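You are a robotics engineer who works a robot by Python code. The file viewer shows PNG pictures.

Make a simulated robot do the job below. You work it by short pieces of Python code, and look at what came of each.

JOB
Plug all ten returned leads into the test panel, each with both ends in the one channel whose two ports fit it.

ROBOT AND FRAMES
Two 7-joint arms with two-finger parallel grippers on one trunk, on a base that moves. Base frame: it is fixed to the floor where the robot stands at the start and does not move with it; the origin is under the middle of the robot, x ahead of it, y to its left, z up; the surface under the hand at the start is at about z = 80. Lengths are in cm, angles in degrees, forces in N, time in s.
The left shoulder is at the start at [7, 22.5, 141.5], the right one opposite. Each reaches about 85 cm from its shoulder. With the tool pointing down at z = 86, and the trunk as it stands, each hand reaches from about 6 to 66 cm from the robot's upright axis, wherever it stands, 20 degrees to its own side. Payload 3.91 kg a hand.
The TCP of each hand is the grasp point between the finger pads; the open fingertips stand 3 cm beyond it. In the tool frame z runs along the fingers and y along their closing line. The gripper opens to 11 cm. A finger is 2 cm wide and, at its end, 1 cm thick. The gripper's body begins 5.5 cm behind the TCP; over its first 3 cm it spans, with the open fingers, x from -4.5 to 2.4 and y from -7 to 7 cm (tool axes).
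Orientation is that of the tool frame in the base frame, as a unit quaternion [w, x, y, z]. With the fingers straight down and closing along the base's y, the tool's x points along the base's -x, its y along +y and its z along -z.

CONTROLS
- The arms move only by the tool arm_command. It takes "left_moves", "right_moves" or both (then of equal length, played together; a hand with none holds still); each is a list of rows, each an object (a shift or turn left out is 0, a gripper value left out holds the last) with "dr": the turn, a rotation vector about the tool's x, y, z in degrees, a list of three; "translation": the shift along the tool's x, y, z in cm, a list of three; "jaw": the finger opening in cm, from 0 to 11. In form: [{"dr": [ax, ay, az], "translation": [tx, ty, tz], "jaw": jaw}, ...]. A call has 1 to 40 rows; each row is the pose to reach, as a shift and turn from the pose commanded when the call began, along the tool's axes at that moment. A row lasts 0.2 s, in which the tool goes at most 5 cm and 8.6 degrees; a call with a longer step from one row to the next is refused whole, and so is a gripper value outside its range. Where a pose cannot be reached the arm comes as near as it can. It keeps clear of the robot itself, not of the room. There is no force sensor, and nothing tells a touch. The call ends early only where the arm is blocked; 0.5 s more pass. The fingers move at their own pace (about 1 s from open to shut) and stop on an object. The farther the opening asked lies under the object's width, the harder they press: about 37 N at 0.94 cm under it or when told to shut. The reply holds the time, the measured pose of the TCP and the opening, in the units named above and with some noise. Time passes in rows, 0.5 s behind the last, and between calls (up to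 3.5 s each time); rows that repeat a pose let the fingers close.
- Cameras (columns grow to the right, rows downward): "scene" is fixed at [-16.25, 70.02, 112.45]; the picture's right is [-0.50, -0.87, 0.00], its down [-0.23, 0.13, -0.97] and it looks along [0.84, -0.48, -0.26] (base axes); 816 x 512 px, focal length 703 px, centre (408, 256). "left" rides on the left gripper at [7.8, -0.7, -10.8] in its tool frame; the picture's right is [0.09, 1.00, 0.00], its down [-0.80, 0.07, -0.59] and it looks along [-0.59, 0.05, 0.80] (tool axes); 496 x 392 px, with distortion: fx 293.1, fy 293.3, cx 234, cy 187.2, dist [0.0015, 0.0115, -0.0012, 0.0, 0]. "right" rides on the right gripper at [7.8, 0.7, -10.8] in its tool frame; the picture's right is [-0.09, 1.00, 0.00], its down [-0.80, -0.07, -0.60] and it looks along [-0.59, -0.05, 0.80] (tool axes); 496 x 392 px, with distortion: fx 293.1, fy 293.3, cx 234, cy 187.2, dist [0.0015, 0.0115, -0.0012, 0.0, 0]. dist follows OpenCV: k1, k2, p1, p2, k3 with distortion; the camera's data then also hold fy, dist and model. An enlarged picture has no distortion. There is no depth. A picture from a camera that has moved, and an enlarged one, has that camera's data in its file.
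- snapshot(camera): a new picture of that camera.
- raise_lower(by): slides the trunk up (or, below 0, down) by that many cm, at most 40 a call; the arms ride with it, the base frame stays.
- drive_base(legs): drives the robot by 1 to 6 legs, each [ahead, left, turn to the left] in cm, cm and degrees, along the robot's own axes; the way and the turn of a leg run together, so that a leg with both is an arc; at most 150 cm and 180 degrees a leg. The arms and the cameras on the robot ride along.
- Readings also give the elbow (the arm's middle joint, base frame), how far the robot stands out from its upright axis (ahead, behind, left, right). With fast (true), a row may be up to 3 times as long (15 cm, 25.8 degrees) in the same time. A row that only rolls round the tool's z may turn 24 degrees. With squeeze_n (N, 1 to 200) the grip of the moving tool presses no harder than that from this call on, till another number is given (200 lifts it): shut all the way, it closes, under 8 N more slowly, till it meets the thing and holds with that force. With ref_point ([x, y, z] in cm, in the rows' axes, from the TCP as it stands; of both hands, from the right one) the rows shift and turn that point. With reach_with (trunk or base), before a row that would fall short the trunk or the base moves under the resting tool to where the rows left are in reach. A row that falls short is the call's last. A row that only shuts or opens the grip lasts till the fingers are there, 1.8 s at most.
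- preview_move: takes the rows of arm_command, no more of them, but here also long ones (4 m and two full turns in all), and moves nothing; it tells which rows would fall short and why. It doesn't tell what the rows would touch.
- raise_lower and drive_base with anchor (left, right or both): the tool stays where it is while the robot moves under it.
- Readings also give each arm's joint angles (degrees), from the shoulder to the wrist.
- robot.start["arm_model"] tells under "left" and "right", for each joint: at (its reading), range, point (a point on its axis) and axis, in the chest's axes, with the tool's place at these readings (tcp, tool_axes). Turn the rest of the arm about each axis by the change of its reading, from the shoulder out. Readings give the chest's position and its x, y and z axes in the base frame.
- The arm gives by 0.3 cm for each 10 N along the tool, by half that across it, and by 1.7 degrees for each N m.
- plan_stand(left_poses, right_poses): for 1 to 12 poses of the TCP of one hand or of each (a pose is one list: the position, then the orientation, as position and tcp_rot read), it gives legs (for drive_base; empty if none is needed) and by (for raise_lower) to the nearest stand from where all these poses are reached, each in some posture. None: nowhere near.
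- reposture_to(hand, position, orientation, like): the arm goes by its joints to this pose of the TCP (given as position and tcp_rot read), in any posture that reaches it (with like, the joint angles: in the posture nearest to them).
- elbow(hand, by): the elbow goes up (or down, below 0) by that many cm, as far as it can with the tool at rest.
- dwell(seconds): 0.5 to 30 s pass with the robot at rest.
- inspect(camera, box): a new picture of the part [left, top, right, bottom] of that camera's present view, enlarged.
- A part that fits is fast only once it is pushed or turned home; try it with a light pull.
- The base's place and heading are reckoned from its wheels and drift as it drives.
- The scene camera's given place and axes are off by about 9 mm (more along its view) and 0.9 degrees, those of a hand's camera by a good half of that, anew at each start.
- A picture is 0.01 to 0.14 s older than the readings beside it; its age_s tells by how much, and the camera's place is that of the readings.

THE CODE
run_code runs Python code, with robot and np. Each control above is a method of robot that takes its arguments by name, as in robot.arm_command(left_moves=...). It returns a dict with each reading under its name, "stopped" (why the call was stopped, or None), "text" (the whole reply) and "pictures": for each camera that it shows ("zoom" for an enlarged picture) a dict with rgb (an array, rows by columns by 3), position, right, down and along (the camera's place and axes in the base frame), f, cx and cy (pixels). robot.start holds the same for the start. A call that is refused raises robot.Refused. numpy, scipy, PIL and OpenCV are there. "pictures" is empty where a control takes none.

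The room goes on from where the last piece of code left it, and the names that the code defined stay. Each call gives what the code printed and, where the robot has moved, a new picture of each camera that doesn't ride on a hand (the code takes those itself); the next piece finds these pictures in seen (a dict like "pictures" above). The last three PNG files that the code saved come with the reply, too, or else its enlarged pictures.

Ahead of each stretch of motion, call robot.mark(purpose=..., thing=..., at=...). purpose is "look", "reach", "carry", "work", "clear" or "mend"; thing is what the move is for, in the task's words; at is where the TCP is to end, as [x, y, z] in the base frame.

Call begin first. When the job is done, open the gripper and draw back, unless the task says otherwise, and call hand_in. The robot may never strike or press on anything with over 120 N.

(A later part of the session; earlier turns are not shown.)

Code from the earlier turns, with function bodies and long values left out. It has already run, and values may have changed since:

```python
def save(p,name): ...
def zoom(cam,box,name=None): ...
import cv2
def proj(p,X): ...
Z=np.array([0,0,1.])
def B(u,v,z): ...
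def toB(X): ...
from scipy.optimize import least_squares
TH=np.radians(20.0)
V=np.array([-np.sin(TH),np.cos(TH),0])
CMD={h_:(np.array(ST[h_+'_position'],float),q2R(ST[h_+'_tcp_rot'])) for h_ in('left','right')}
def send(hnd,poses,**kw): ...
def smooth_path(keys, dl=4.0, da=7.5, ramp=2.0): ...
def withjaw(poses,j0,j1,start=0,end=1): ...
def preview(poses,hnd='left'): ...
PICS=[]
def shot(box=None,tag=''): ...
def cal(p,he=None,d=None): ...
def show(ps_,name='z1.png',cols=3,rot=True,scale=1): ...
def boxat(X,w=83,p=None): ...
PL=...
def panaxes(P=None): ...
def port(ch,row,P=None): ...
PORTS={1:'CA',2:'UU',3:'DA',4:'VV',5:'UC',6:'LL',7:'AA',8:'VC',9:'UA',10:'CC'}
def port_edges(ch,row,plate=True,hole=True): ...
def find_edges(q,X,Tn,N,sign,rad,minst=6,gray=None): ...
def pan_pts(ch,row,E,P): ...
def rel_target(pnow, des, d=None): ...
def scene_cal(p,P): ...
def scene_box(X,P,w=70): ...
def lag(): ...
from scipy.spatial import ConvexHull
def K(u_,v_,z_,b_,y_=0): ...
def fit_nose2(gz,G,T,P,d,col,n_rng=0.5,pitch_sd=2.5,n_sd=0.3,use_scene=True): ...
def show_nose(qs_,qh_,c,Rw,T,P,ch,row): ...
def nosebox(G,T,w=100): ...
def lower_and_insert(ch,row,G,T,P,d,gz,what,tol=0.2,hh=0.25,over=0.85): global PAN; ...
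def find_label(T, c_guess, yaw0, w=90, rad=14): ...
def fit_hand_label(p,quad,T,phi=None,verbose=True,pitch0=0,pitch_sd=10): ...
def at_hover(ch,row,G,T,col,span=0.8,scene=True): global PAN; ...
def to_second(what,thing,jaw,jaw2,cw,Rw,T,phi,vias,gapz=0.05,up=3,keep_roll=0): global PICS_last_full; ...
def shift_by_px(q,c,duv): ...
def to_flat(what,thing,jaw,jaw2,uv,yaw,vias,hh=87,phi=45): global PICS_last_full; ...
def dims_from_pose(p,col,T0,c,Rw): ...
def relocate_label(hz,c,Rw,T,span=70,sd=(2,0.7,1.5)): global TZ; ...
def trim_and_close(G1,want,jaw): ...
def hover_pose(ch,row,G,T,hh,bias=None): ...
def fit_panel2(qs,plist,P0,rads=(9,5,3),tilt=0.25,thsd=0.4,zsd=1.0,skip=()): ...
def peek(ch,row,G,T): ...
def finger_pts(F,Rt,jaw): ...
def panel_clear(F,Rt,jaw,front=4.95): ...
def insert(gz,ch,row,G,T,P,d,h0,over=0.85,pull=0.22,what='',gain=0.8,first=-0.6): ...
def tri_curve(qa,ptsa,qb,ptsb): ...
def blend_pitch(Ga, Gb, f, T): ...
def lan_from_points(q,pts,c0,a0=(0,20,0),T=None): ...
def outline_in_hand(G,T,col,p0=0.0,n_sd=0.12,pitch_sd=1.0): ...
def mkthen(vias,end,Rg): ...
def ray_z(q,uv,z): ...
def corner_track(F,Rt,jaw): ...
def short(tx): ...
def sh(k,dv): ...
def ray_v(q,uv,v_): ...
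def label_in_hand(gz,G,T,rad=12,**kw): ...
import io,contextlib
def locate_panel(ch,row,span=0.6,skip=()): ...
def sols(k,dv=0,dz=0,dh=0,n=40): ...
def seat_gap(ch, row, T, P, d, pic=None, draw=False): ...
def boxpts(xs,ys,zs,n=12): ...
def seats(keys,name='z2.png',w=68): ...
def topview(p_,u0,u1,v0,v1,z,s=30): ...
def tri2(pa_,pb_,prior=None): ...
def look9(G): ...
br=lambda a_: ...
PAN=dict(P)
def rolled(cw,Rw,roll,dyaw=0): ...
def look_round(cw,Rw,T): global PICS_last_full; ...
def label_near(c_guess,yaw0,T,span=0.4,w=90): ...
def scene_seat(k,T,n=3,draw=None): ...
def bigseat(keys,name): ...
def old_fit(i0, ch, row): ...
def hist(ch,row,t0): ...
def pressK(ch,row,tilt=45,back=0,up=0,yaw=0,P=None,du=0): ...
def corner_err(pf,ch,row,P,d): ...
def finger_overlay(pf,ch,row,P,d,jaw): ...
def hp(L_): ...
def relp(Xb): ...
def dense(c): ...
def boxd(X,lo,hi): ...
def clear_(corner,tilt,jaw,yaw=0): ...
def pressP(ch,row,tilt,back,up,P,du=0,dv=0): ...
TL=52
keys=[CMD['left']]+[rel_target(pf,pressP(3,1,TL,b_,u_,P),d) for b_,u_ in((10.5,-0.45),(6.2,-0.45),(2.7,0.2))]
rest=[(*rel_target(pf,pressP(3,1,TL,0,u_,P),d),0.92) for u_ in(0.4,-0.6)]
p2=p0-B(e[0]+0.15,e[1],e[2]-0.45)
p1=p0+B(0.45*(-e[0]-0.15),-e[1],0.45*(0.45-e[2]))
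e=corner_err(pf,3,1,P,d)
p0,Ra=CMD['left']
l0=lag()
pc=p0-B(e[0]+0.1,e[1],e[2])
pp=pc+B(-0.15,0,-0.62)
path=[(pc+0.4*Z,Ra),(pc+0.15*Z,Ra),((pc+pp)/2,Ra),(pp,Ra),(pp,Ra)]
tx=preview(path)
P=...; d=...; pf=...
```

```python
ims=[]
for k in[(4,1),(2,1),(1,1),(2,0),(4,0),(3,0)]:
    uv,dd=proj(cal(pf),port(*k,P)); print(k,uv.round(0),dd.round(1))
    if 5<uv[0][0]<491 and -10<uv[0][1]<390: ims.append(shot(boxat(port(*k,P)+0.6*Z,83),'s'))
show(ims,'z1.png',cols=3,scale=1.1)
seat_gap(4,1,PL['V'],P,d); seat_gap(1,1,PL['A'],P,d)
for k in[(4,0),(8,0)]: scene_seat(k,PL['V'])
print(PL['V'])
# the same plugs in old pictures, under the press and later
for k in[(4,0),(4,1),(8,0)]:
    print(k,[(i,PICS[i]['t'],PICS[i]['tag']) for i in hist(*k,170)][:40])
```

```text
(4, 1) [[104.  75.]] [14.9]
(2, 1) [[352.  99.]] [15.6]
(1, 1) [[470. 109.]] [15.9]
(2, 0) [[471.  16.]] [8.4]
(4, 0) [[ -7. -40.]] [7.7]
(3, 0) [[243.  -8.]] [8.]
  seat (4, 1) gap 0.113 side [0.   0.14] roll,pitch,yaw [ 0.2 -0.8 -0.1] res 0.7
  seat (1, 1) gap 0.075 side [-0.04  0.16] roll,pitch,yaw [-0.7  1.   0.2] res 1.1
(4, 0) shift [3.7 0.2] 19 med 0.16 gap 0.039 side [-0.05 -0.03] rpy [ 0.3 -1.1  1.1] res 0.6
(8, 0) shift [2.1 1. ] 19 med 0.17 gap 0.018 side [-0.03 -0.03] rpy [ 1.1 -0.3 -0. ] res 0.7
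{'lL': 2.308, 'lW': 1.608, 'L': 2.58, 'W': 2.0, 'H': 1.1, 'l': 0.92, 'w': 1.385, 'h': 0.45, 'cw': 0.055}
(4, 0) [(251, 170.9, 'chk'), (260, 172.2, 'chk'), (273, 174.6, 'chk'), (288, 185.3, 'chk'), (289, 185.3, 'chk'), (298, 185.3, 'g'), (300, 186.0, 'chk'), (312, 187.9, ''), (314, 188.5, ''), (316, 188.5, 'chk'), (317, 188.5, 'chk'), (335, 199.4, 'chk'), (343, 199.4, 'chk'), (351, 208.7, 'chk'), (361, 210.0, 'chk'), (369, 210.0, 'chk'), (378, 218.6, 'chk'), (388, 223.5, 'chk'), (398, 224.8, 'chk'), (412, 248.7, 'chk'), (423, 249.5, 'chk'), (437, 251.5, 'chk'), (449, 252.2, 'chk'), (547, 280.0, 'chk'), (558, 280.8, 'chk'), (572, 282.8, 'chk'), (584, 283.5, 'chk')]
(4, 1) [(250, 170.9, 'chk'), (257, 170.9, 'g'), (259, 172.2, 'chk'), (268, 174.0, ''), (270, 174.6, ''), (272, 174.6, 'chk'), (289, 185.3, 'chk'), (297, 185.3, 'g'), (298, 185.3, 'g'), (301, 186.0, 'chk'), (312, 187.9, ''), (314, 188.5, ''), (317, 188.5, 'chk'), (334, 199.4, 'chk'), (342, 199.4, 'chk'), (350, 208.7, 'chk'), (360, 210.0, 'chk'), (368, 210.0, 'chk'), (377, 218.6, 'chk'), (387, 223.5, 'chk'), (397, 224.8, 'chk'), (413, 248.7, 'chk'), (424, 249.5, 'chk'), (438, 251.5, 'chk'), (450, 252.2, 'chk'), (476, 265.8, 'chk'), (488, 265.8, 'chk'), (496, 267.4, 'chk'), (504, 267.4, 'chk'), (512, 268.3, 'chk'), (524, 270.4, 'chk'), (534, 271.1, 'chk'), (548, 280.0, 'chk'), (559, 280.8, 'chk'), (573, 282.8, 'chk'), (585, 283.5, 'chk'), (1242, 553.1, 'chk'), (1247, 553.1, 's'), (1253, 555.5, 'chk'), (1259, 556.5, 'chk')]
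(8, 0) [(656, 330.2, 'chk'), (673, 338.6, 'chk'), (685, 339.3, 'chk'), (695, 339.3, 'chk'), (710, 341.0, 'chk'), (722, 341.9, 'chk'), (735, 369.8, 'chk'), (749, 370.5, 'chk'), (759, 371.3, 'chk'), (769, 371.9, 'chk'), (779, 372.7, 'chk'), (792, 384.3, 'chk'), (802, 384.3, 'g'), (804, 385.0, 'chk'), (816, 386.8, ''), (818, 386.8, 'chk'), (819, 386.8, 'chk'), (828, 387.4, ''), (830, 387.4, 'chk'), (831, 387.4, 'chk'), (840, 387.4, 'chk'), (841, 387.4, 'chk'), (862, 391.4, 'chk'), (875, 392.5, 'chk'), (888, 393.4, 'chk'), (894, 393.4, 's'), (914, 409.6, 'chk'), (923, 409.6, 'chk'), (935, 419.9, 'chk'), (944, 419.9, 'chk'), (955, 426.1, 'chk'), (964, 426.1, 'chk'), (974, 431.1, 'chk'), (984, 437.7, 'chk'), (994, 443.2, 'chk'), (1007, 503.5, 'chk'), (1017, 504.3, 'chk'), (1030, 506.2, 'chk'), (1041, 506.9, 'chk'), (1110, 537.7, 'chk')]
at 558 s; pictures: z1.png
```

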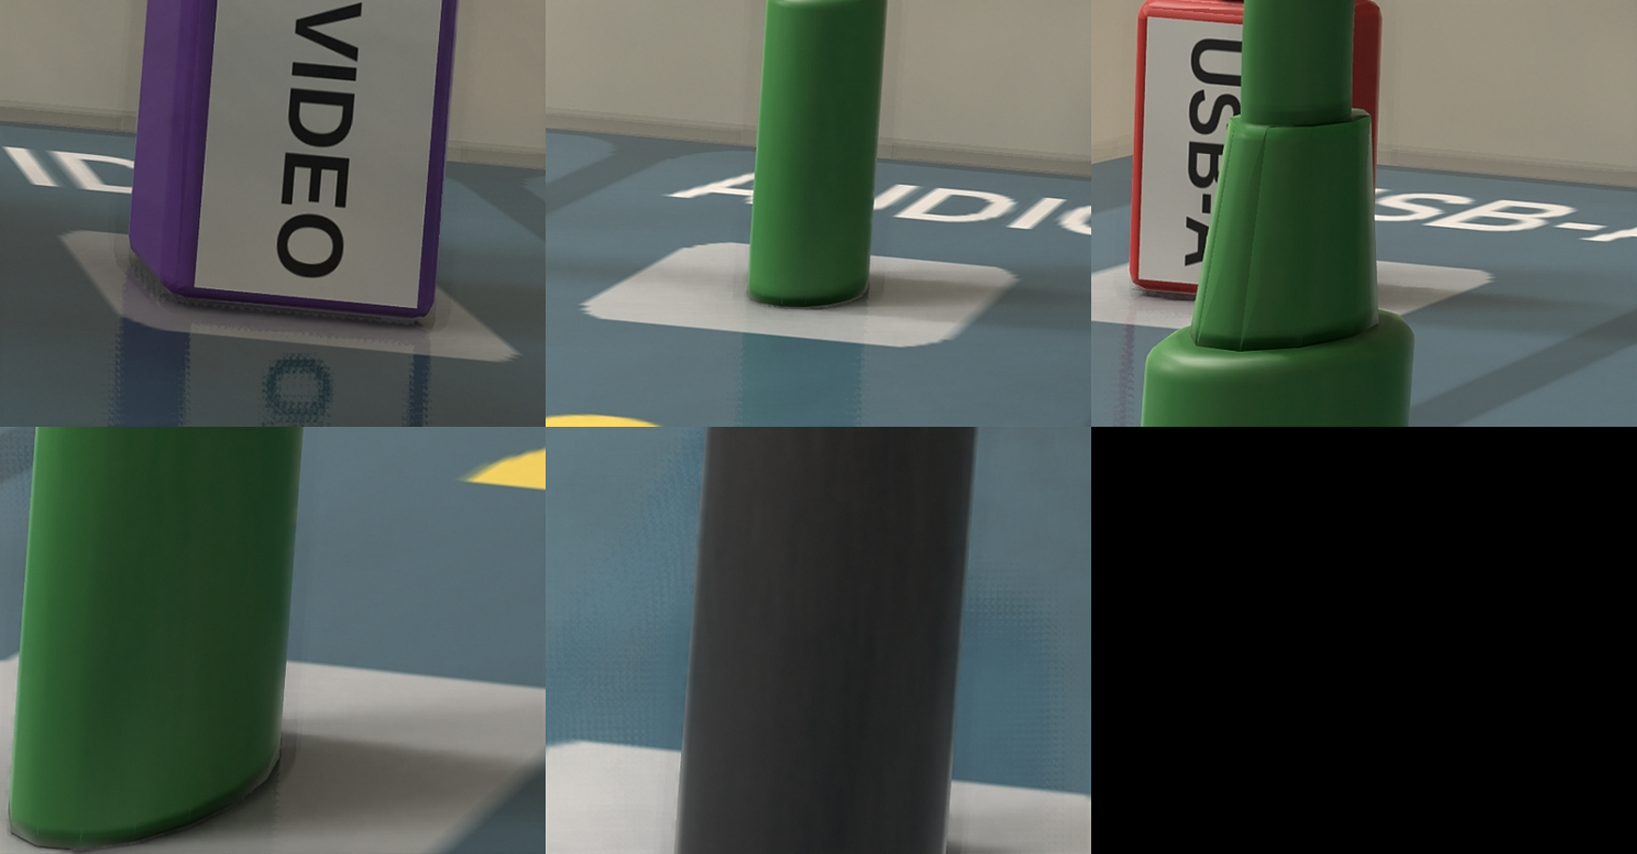

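```python
ims=[]
for i in[335,361,412,449,894,1007]:
    p=PICS[i]; im=np.ascontiguousarray(p['rgb'][::-1,::-1]).copy()
    cv2.putText(im,'%d t%.1f'%(i,p['t']),(4,24),cv2.FONT_HERSHEY_SIMPLEX,0.8,(255,255,0),2); ims.append(im)
show(ims,'z1.png',cols=3,rot=False,scale=1.1)
for i,k in((335,(4,0)),(412,(4,0)),(449,(4,0)),(413,(4,1)),(450,(4,1)),(1007,(8,0))):
    try:
        i0=max(j for j in range(i) if PICS[j]['f']<400 and PICS[j]['tag'] in('chk',))
        with contextlib.redirect_stdout(io.StringIO()): P_,d_,qq_=old_fit(i0,*k)
        print(i,PICS[i]['t'],end=''); seat_gap(*k,PL['V'],P_,d_,PICS[i])
    except Exception as e_: print(i,'err',e_)
# retreat: unload, then back along the way in
Ra=CMD['left'][1]; a_=Ra[:,2]
pb=pc+0.45*Z
keys=[(pb,Ra),(pb-2.7*a_-0.2*Z,Ra),(pb-6.2*a_-0.8*Z,Ra),(pb-10.5*a_-0.8*Z,Ra),(pb-15*a_,Ra)]
path=[(pc+0.05*Z,Ra,0.92),(pb,Ra,0.92)]+withjaw(smooth_path(keys,dl=3),0.92,0.92)
tx=preview(path); print(len(path),tx[:200])
if 'every row' in tx:
    robot.mark(purpose='clear',thing='black lead, far plug',at=list(keys[-1][0]))
    send('left',path)
    ims=[]
    for k,t_ in [((1,1),'A'),((3,1),'A'),((7,0),'A'),((7,1),'A'),((9,1),'A'),((1,0),'C'),((4,0),'V'),((8,0),'V')]: ims.append(scene_seat(k,PL[t_]))
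    show(ims,'z2.png',cols=4,rot=False)
```

```text
335 199.4  seat (4, 0) gap -0.026 side [-0.15 -0.09] roll,pitch,yaw [-1.3 -1.7  0.7] res 4.0
412 248.7  seat (4, 0) gap 0.073 side [0.04 0.  ] roll,pitch,yaw [-0.   0.5 -0.7] res 1.1
449 252.2  seat (4, 0) gap 0.038 side [0.05 0.06] roll,pitch,yaw [-0.5 -3.1  1. ] res 2.1
413 248.7  seat (4, 1) gap 0.032 side [0.04 0.01] roll,pitch,yaw [-0.5 -0.8 -0.1] res 0.3
450 252.2  seat (4, 1) gap 0.033 side [0.04 0.03] roll,pitch,yaw [-1.  -0.7 -0.1] res 0.5
1007 503.5  seat (8, 0) gap 0.085 side [0.02 0.06] roll,pitch,yaw [ 0.8  1.4 -0.9] res 2.2
10 every row is in reach
t 560.3 stopped None | err [-0.42 -0.78 -0.19] [-0.48  0.26  0.33] gap 0.85 q [-58.4, 67.6, -85.9, 68.3, 81.2, -45.5, 145.4]
(1, 1) shift [2.9 0.8] 19 med 0.12 gap 0.005 side [-0.04 -0.01] rpy [-1.5  1.  -0.7] res 0.6
(3, 1) shift [3.3 0.8] 17 med 0.12 gap -0.006 side [-0.04 -0.01] rpy [-0.5  0.5 -0.5] res 0.9
(7, 0) shift [2.1 1. ] 19 med 0.16 gap -0.012 side [-0.02 -0.01] rpy [-1.  -1.  -0.4] res 0.8
(7, 1) shift [1.5 0.9] 14 med 0.05 gap 0.006 side [-0.01  0.  ] rpy [ 0.5  0.3 -0.3] res 1.0
(9, 1) shift [2.9 0.9] 13 med 0.12 gap 0.018 side [-0.01 -0.  ] rpy [-0.4  1.9 -0.3] res 0.7
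(1, 0) shift [2.5 0.6] 19 med 0.13 gap -0.0 side [-0.02 -0.02] rpy [-0.3 -0.3  0.1] res 0.2
(4, 0) shift [3.6 0.3] 19 med 0.15 gap 0.039 side [-0.04 -0.03] rpy [ 0.3 -1.1  1.1] res 0.6
(8, 0) shift [2.1 1. ] 19 med 0.18 gap 0.018 side [-0.03 -0.03] rpy [ 1.1 -0.3 -0. ] res 0.7
at 560 s; pictures: scene, z1.png, z2.png
```

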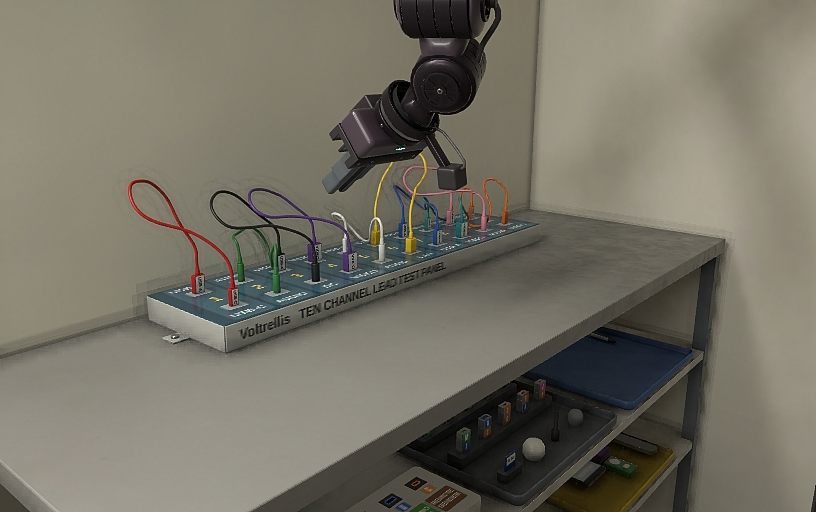

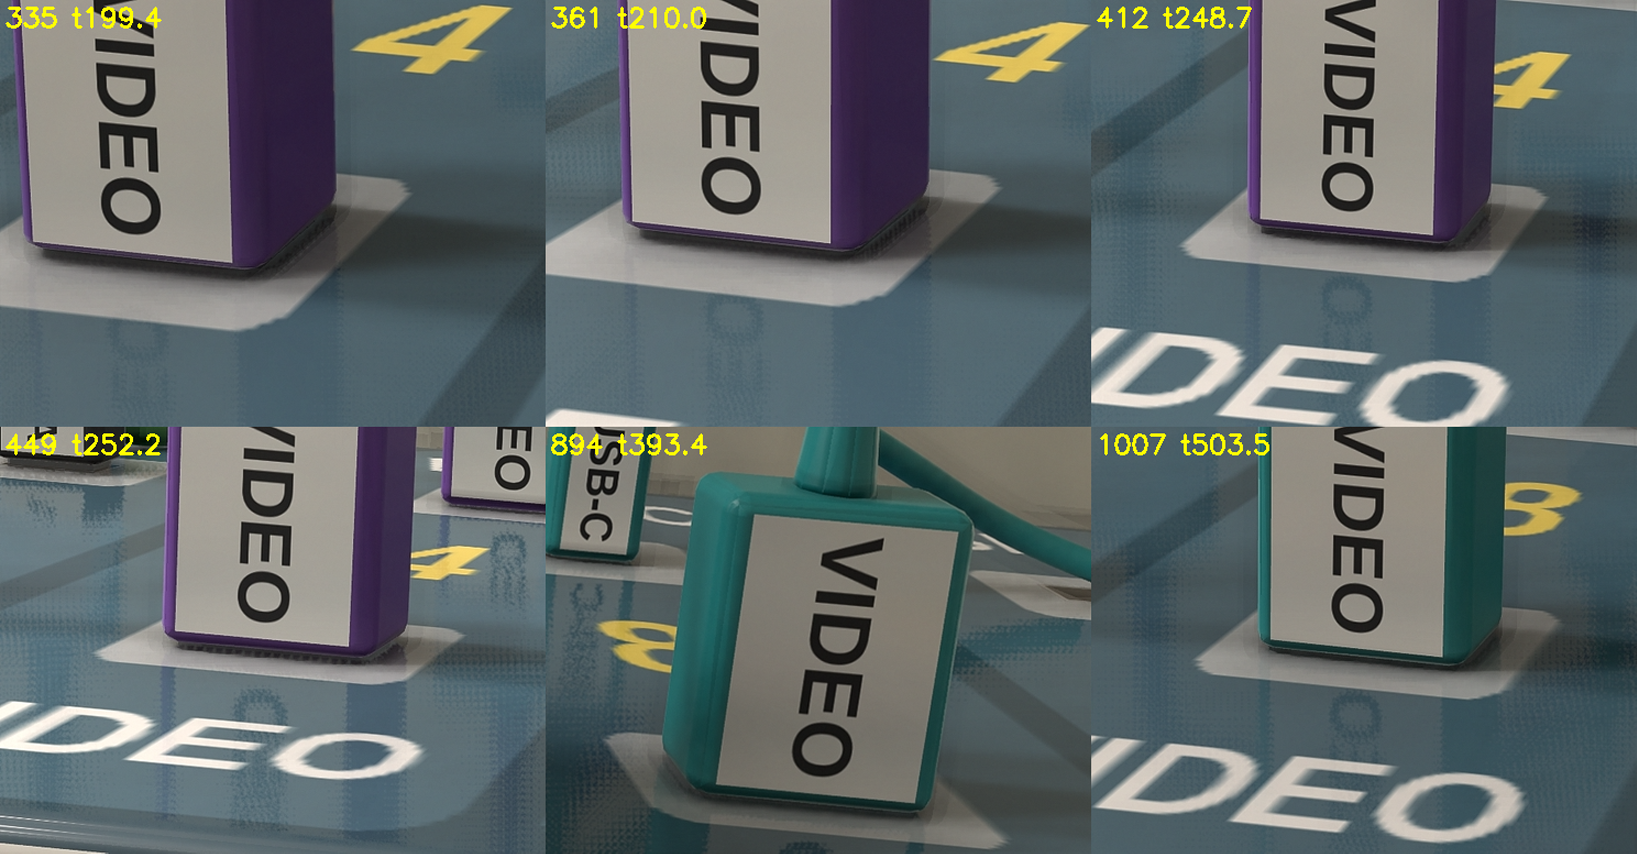

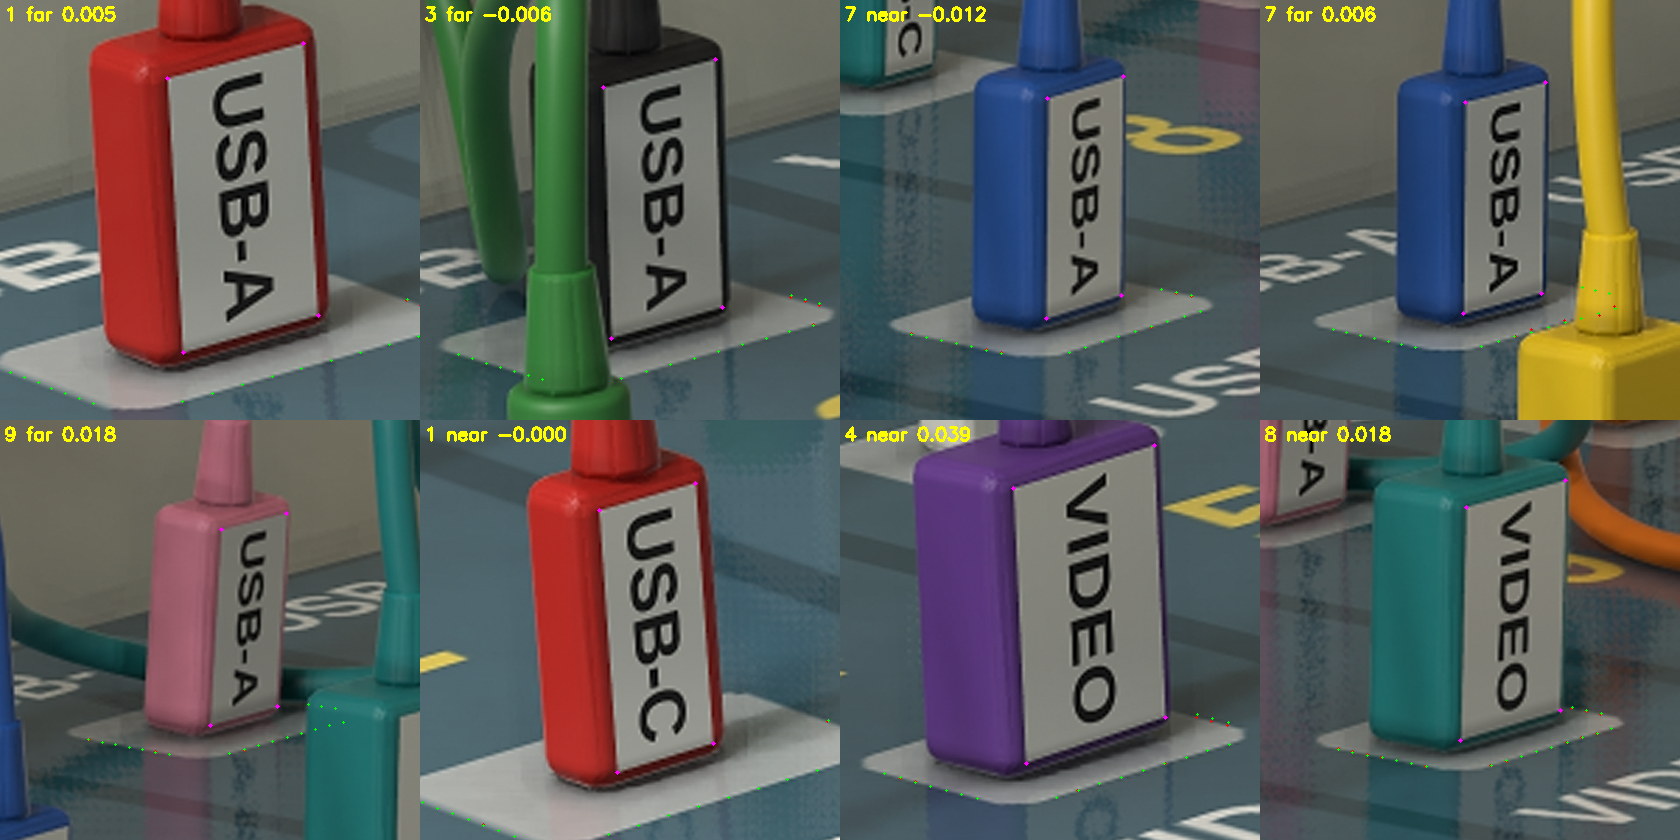

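```python
print({k:PL[k] for k in 'UDLC'})
def plate_q(k,n=3,zc=1.0):
    acc=0
    for j in range(n):
        s_=zoom('scene',scene_box(port(*k,PAN)+zc*Z,PAN,68)); acc=acc+s_['rgb'].astype(np.float32)
    s_=dict(s_); s_['rgb']=(acc/n).astype(np.uint8); q=scene_cal(s_,PAN)
    E=port_edges(*k,hole=False); m=((E[:,2]<0))|((E[:,3]>0))|((E[:,3]<0)&(E[:,0]<-0.1)); E=E[m]
    X,Tn,N=pan_pts(*k,E,PAN); sh=np.array([2.5,0.8])
    for rad in(5,3):
        q2=dict(q); q2['cx']=q['cx']+sh[0]; q2['cy']=q['cy']+sh[1]
        e_,n2,ok=find_edges(q2,X,Tn,N,E[:,4],rad,minst=3); uv=proj(q2,X)[0]
        s=least_squares(lambda x:np.r_[((uv+x-e_)*n2).sum(1)[ok]/0.5,x*0.3],np.zeros(2),loss='cauchy'); sh=sh+s.x
    q2=dict(q); q2['cx']=q['cx']+sh[0]; q2['cy']=q['cy']+sh[1]; return q2,sh
def solid(T,rnd,r=0.1):
    ph=np.linspace(0,np.pi/2,7); th=np.linspace(0,2*np.pi,96,endpoint=False); pts=[]
    for p_ in ph:
        for t_ in th:
            nx,ny=np.cos(t_),np.sin(t_)
            c_=np.array([nx,ny])*(T['W']/2-r) if rnd else np.array([np.sign(nx)*(T['H']/2-r),np.sign(ny)*(T['W']/2-r)])
            xy=c_+r*np.cos(p_)*np.array([nx,ny])
            pts+= [[*xy,r-r*np.sin(p_)],[*xy,T['L']-r+r*np.sin(p_)]]
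    return np.array(pts)
ims=[]; Uu,Vv=panaxes(PAN)
for k in[(2,0),(2,1),(5,0),(9,0),(3,0),(6,0),(6,1),(1,0),(5,1),(8,1),(10,0),(10,1),(4,1),(4,0),(8,0)]:
    t_=PORTS[k[0]][k[1]]; T_=PL[t_]; q2,sh=plate_q(k)
    S=solid(T_,t_ in'UD'); X=port(*k,PAN)+S[:,:1]*Uu+S[:,1:2]*Vv+S[:,2:]*Z
    uv=proj(q2,X)[0]; hh=uv[ConvexHull(uv).vertices]
    x0,y0=308,106; sc_=1.8
    im=cv2.resize(np.clip(255*(q2['rgb'][y0:y0+290,x0:x0+200]/255.)**0.75,0,255).astype(np.uint8),None,fx=sc_,fy=sc_,interpolation=cv2.INTER_CUBIC)
    pts=((hh-[x0,y0]+0.5)*sc_-0.5); cv2.polylines(im,[np.round(pts*16).astype(np.int32)],True,(255,0,255),1,cv2.LINE_AA,4)
    mm=q2['f']/np.linalg.norm(port(*k,PAN)-q2['position'])*sc_/10; cv2.line(im,(8,40),(8,int(40+mm)),(255,255,0),3)
    cv2.putText(im,'%d %s'%(k[0],'far' if k[1] else 'near'),(4,20),cv2.FONT_HERSHEY_SIMPLEX,0.6,(255,255,0),2); ims.append(im)
show(ims[:5],'z1.png',cols=5,rot=False); show(ims[5:10],'z2.png',cols=5,rot=False); show(ims[10:],'z3.png',cols=5,rot=False)
```

```text
{'U': {'L': 2.4, 'W': 0.9, 'H': 0.9, 'l': 1.4, 'w': 0.35, 'h': 0.35, 'round': True, 'rho': 0.07}, 'D': {'L': np.float64(2.43), 'W': np.float64(1.05), 'H': np.float64(1.05), 'l': np.float64(0.92), 'w': 0.55, 'h': 0.55, 'round': True, 'rho': 0.07}, 'L': {'L': 2.21, 'W': 1.45, 'H': 1.05, 'l': 1.28, 'w': 1.17, 'h': 0.81, 'rho': 0.15, 'ch': 0.2, 'cw': 0.055, 'chh': 0.2}, 'C': {'lL': 1.917, 'lW': 0.81, 'L': 2.2, 'W': 1.2, 'H': 0.66, 'l': 0.65, 'w': 0.83, 'h': 0.26}}
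at 560 s; pictures: z1.png, z2.png, z3.png
```

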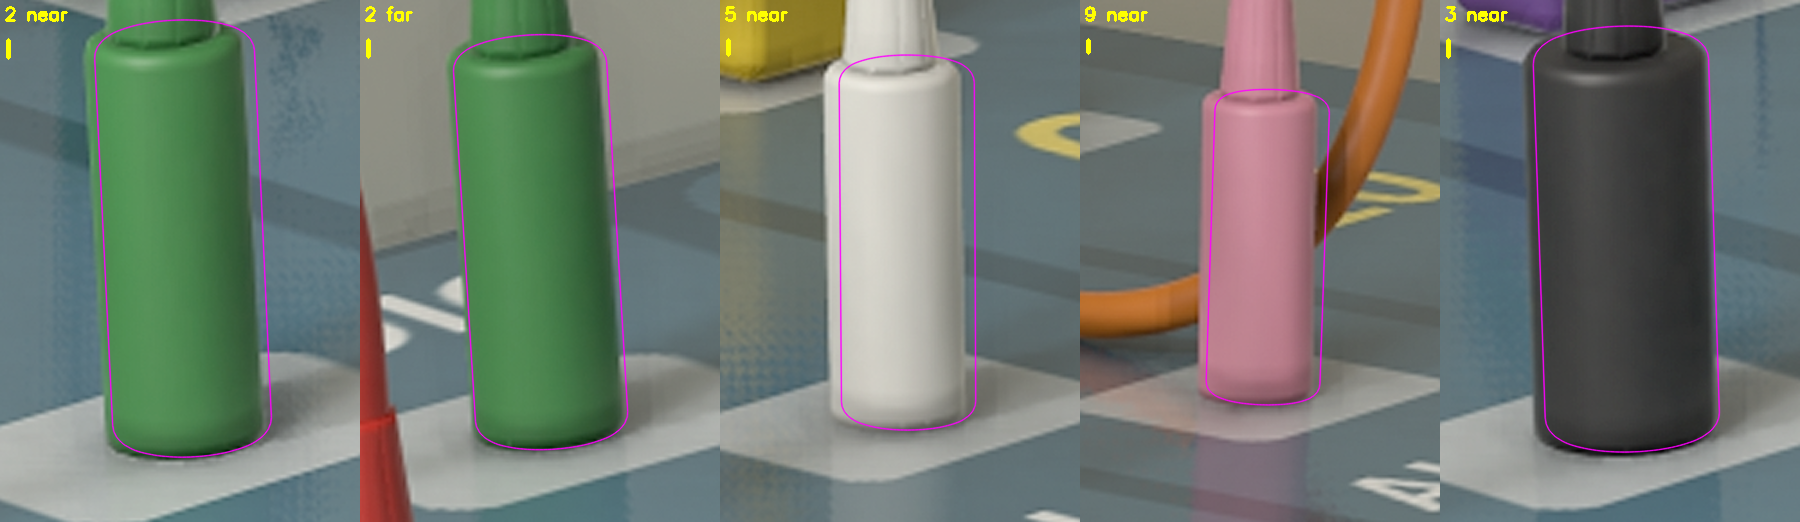

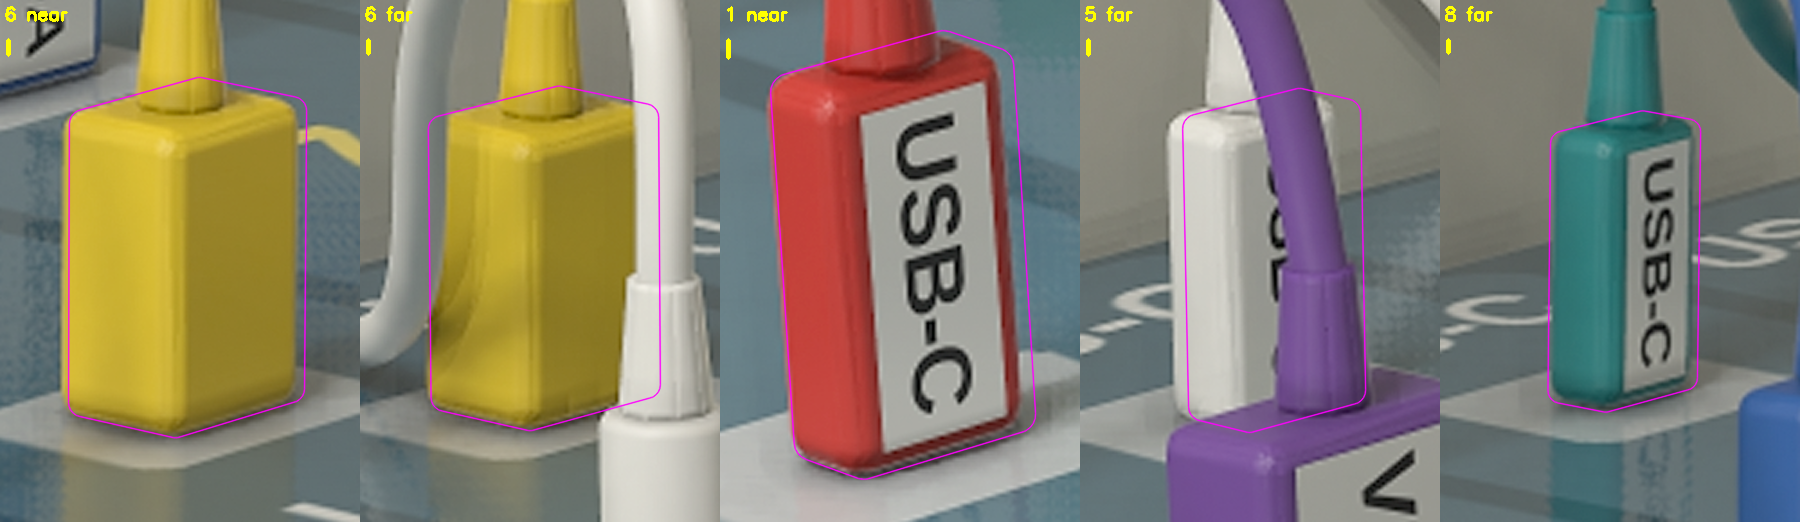

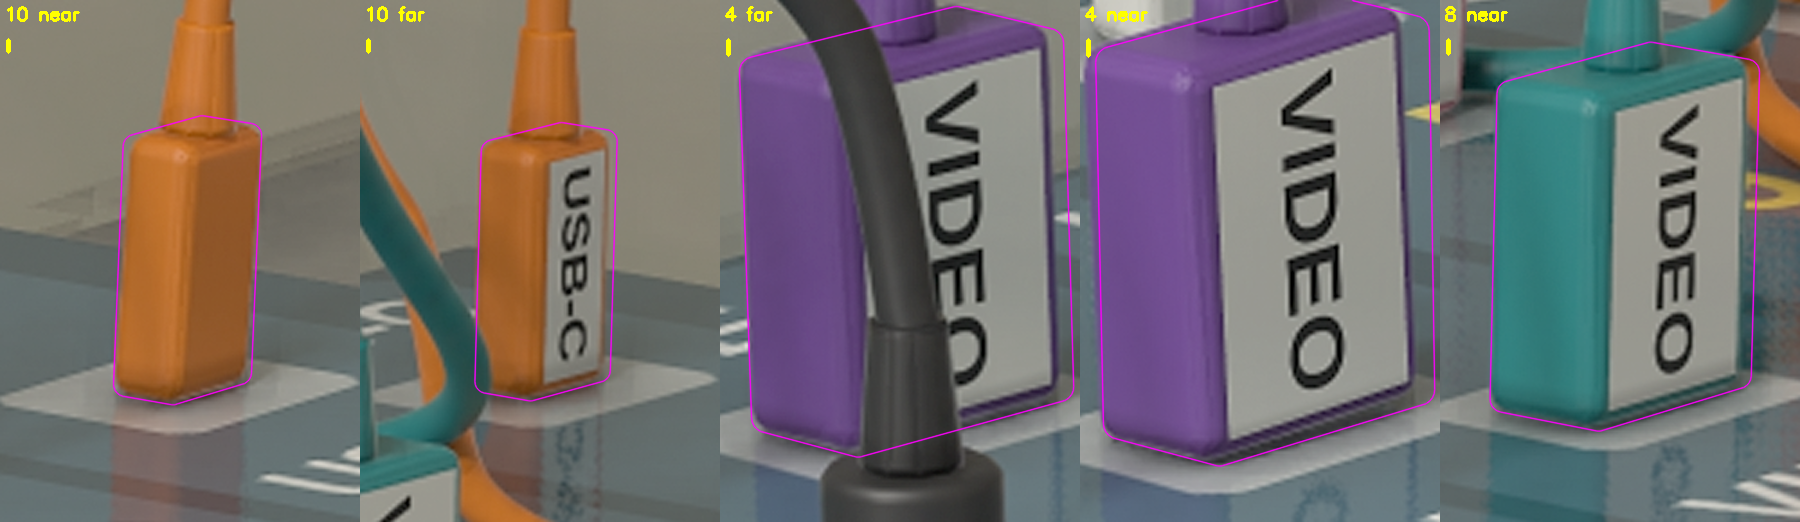

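```python
p0,Ra=CMD['left']; Fn=toB(p0+3*Ra[:,2]); print(Fn)
kend=K(Fn[0]-11,Fn[1]-3,Fn[2]+3,42)
path=withjaw(smooth_path([CMD['left'],kend],dl=3),0.92,11,0.1,1)
tx=preview(path); print(len(path),tx[:200])
if 'every row' in tx:
    robot.mark(purpose='clear',thing='test panel',at=list(kend[0]))
    r=send('left',path)
    print(r['right_finger_gap'],toB(r['right_position']))
    zoom('scene',[115,120,545,390],'z1.png')
    seats([(c,r_) for r_ in(1,0) for c in range(1,6)],'z2.png'); seats([(c,r_) for r_ in(1,0) for c in range(6,11)],'z3.png')
    for k,t_ in [((3,1),'A'),((7,0),'A'),((4,0),'V')]: scene_seat(k,PL[t_])
```

```text
[71.61 12.02 96.51]
6 left hand would fall short: row 2, 3, 4, 5, 6 (row 2: joint 1, 5 at its end (1 is at the shoulder); short by 0.5 cm and 0.0 degrees; another posture of the arm reaches the last pose; with reach_with t
at 560 s; pictures: scene
```

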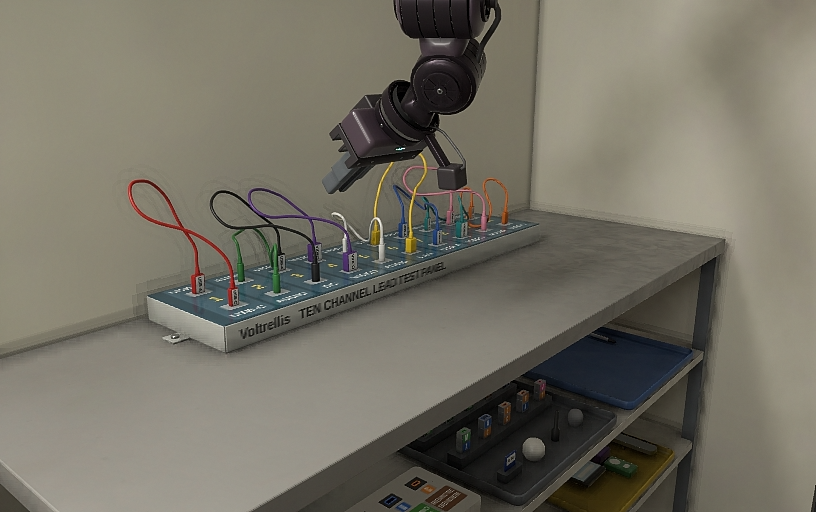

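```python
ok_=[]
for du,dv,dz,tl in[(-11,0,1,25),(-11,3,1,25),(-11,0,-1,20),(-10,0,2,15),(-11,-3,0,20),(-11,5,2,30),(-9,0,4,20)]:
    kend=K(Fn[0]+du,Fn[1]+dv,Fn[2]+dz,tl)
    path=withjaw(smooth_path([CMD['left'],kend],dl=3),0.92,11,0.1,1); s=short(preview(path)); print(du,dv,dz,tl,len(path),s)
    if s=='ok': ok_.append((kend,path))
```

```text
-11 0 1 25 6 ok
-11 3 1 25 6 ok
-11 0 -1 20 7 ok
-10 0 2 15 7 ok
-11 -3 0 20 7 ok
-11 5 2 30 6 ok
-9 0 4 20 7 ok
at 560 s; pictures: scene
```

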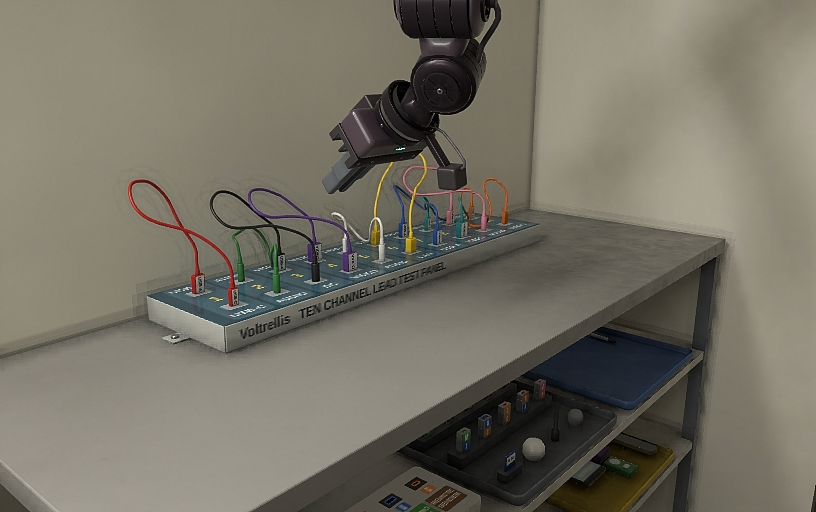

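```python
kend,path=ok_[0]
robot.mark(purpose='clear',thing='test panel',at=list(kend[0]))
r=send('left',path)
print(r['right_finger_gap'],toB(r['right_position']))
for k,t_ in [((3,1),'A'),((7,0),'A'),((4,0),'V')]: scene_seat(k,PL[t_])
zoom('scene',[115,120,545,390],'z1.png')
seats([(c,r_) for r_ in(1,0) for c in range(1,6)],'z2.png'); seats([(c,r_) for r_ in(1,0) for c in range(6,11)],'z3.png')
```

```text
t 562.0 stopped None | err [-0.47 -0.94 -0.15] [-0.5   0.17  0.18] gap 10.98 q [-60.4, 76.2, -96.8, 84.7, 81.1, -25.8, 146.6]
11.01 [ 11.41 -52.12  96.33]
(3, 1) shift [3.3 0.9] 17 med 0.12 gap -0.006 side [-0.04 -0.01] rpy [-0.5  0.5 -0.5] res 0.9
(7, 0) shift [2.1 1.1] 19 med 0.13 gap -0.011 side [-0.02 -0.01] rpy [-1.  -1.  -0.3] res 0.8
(4, 0) shift [3.7 0.2] 19 med 0.16 gap 0.039 side [-0.04 -0.03] rpy [ 0.3 -1.1  1.1] res 0.6
at 562 s; pictures: scene, z1.png, z2.png, z3.png
```

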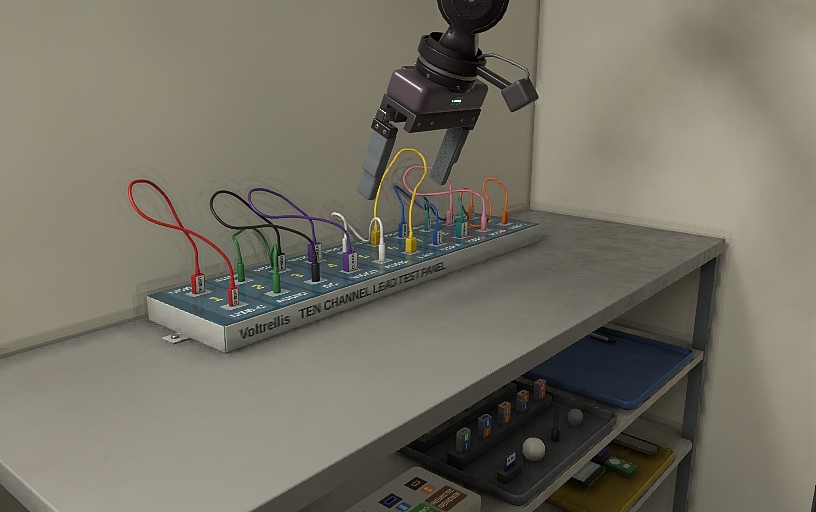

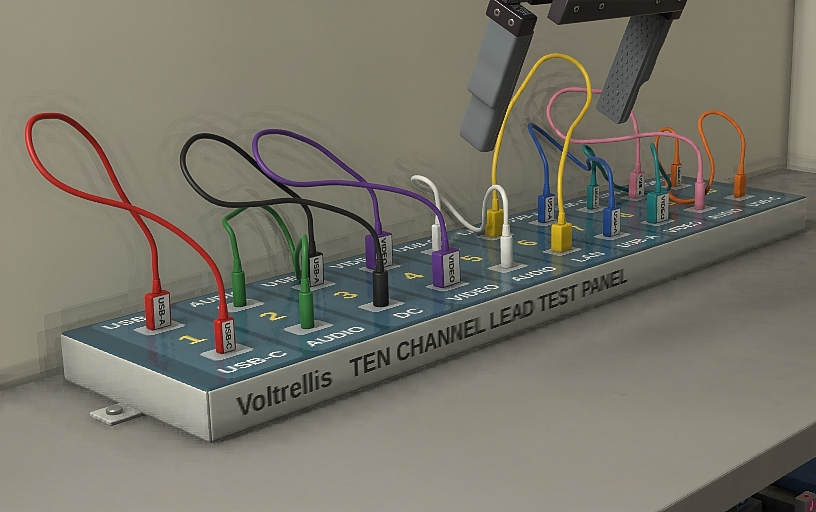

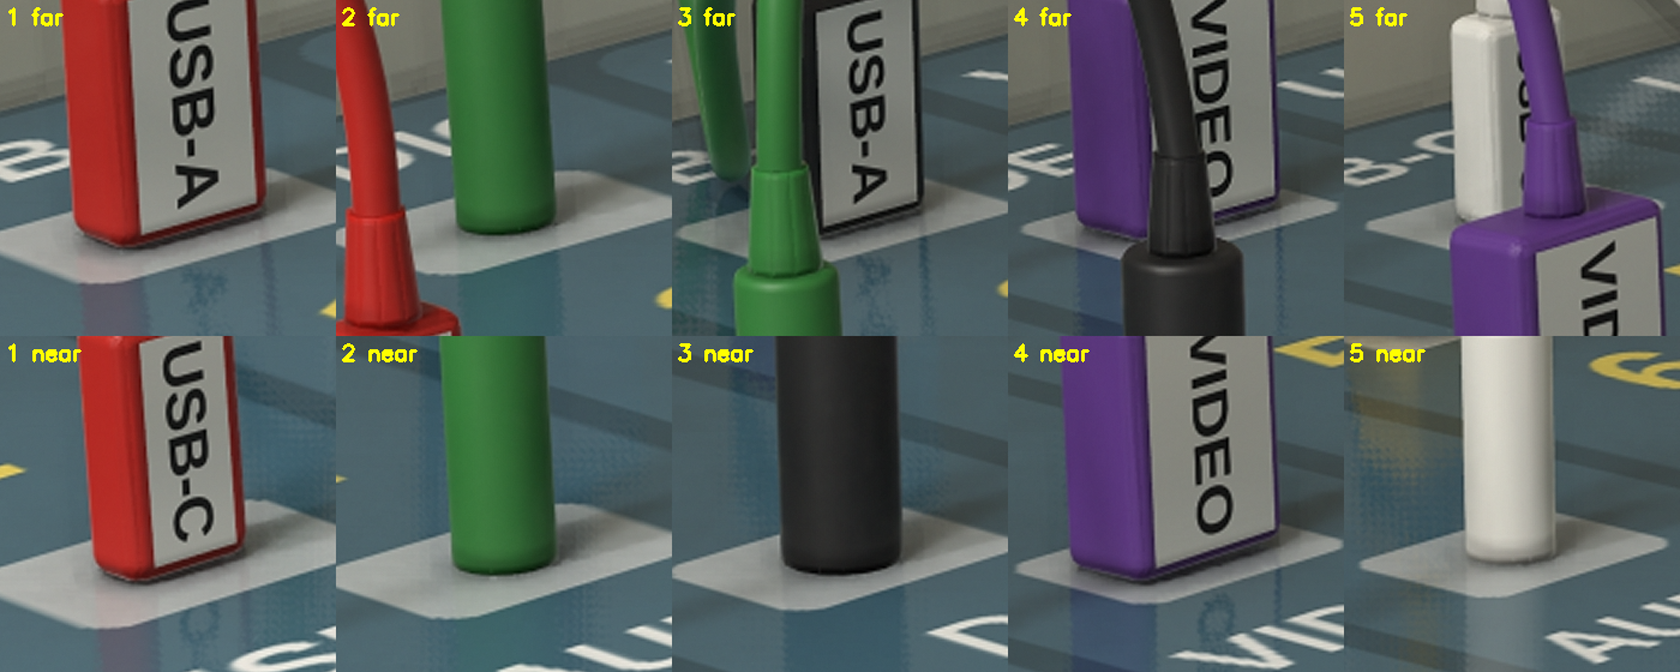

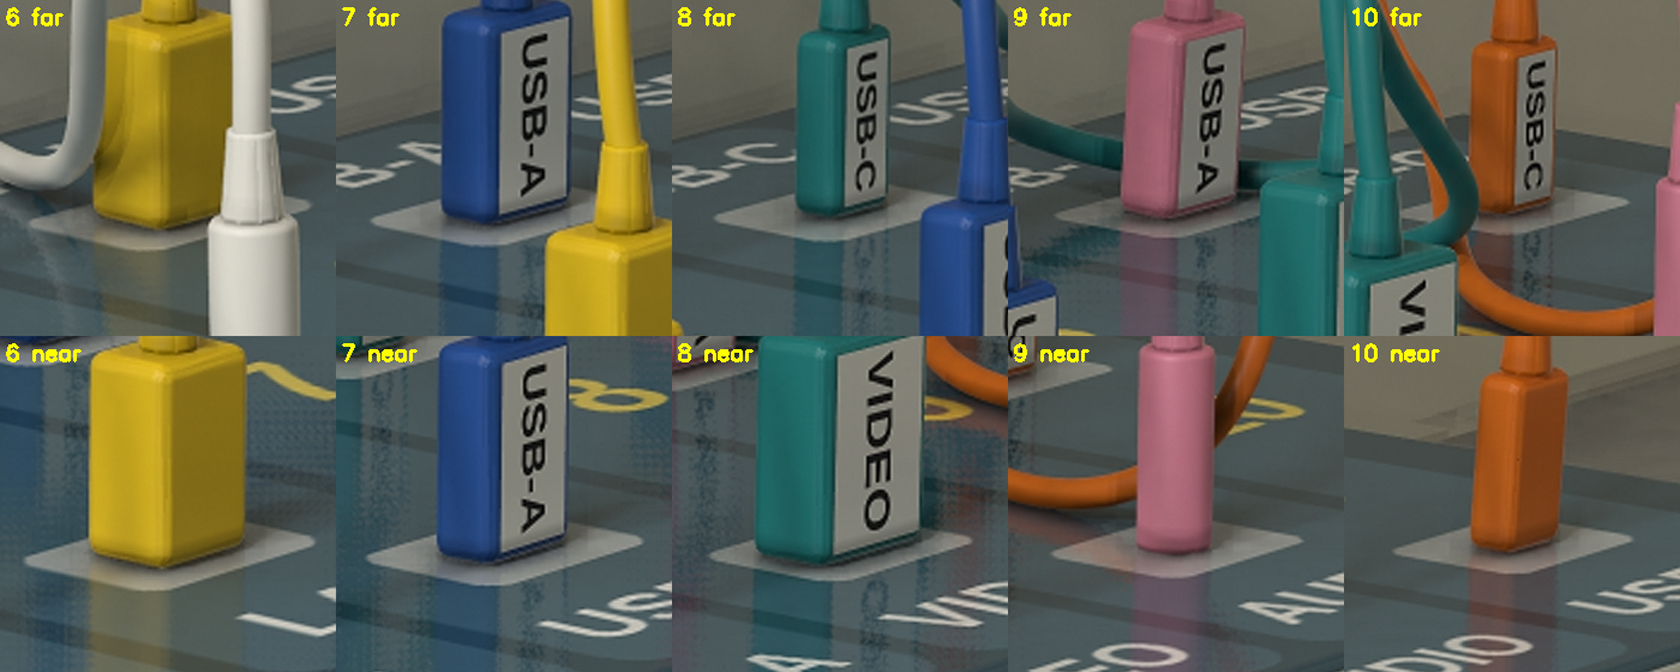

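Request:
hand_in()

```text
Handed in.
```

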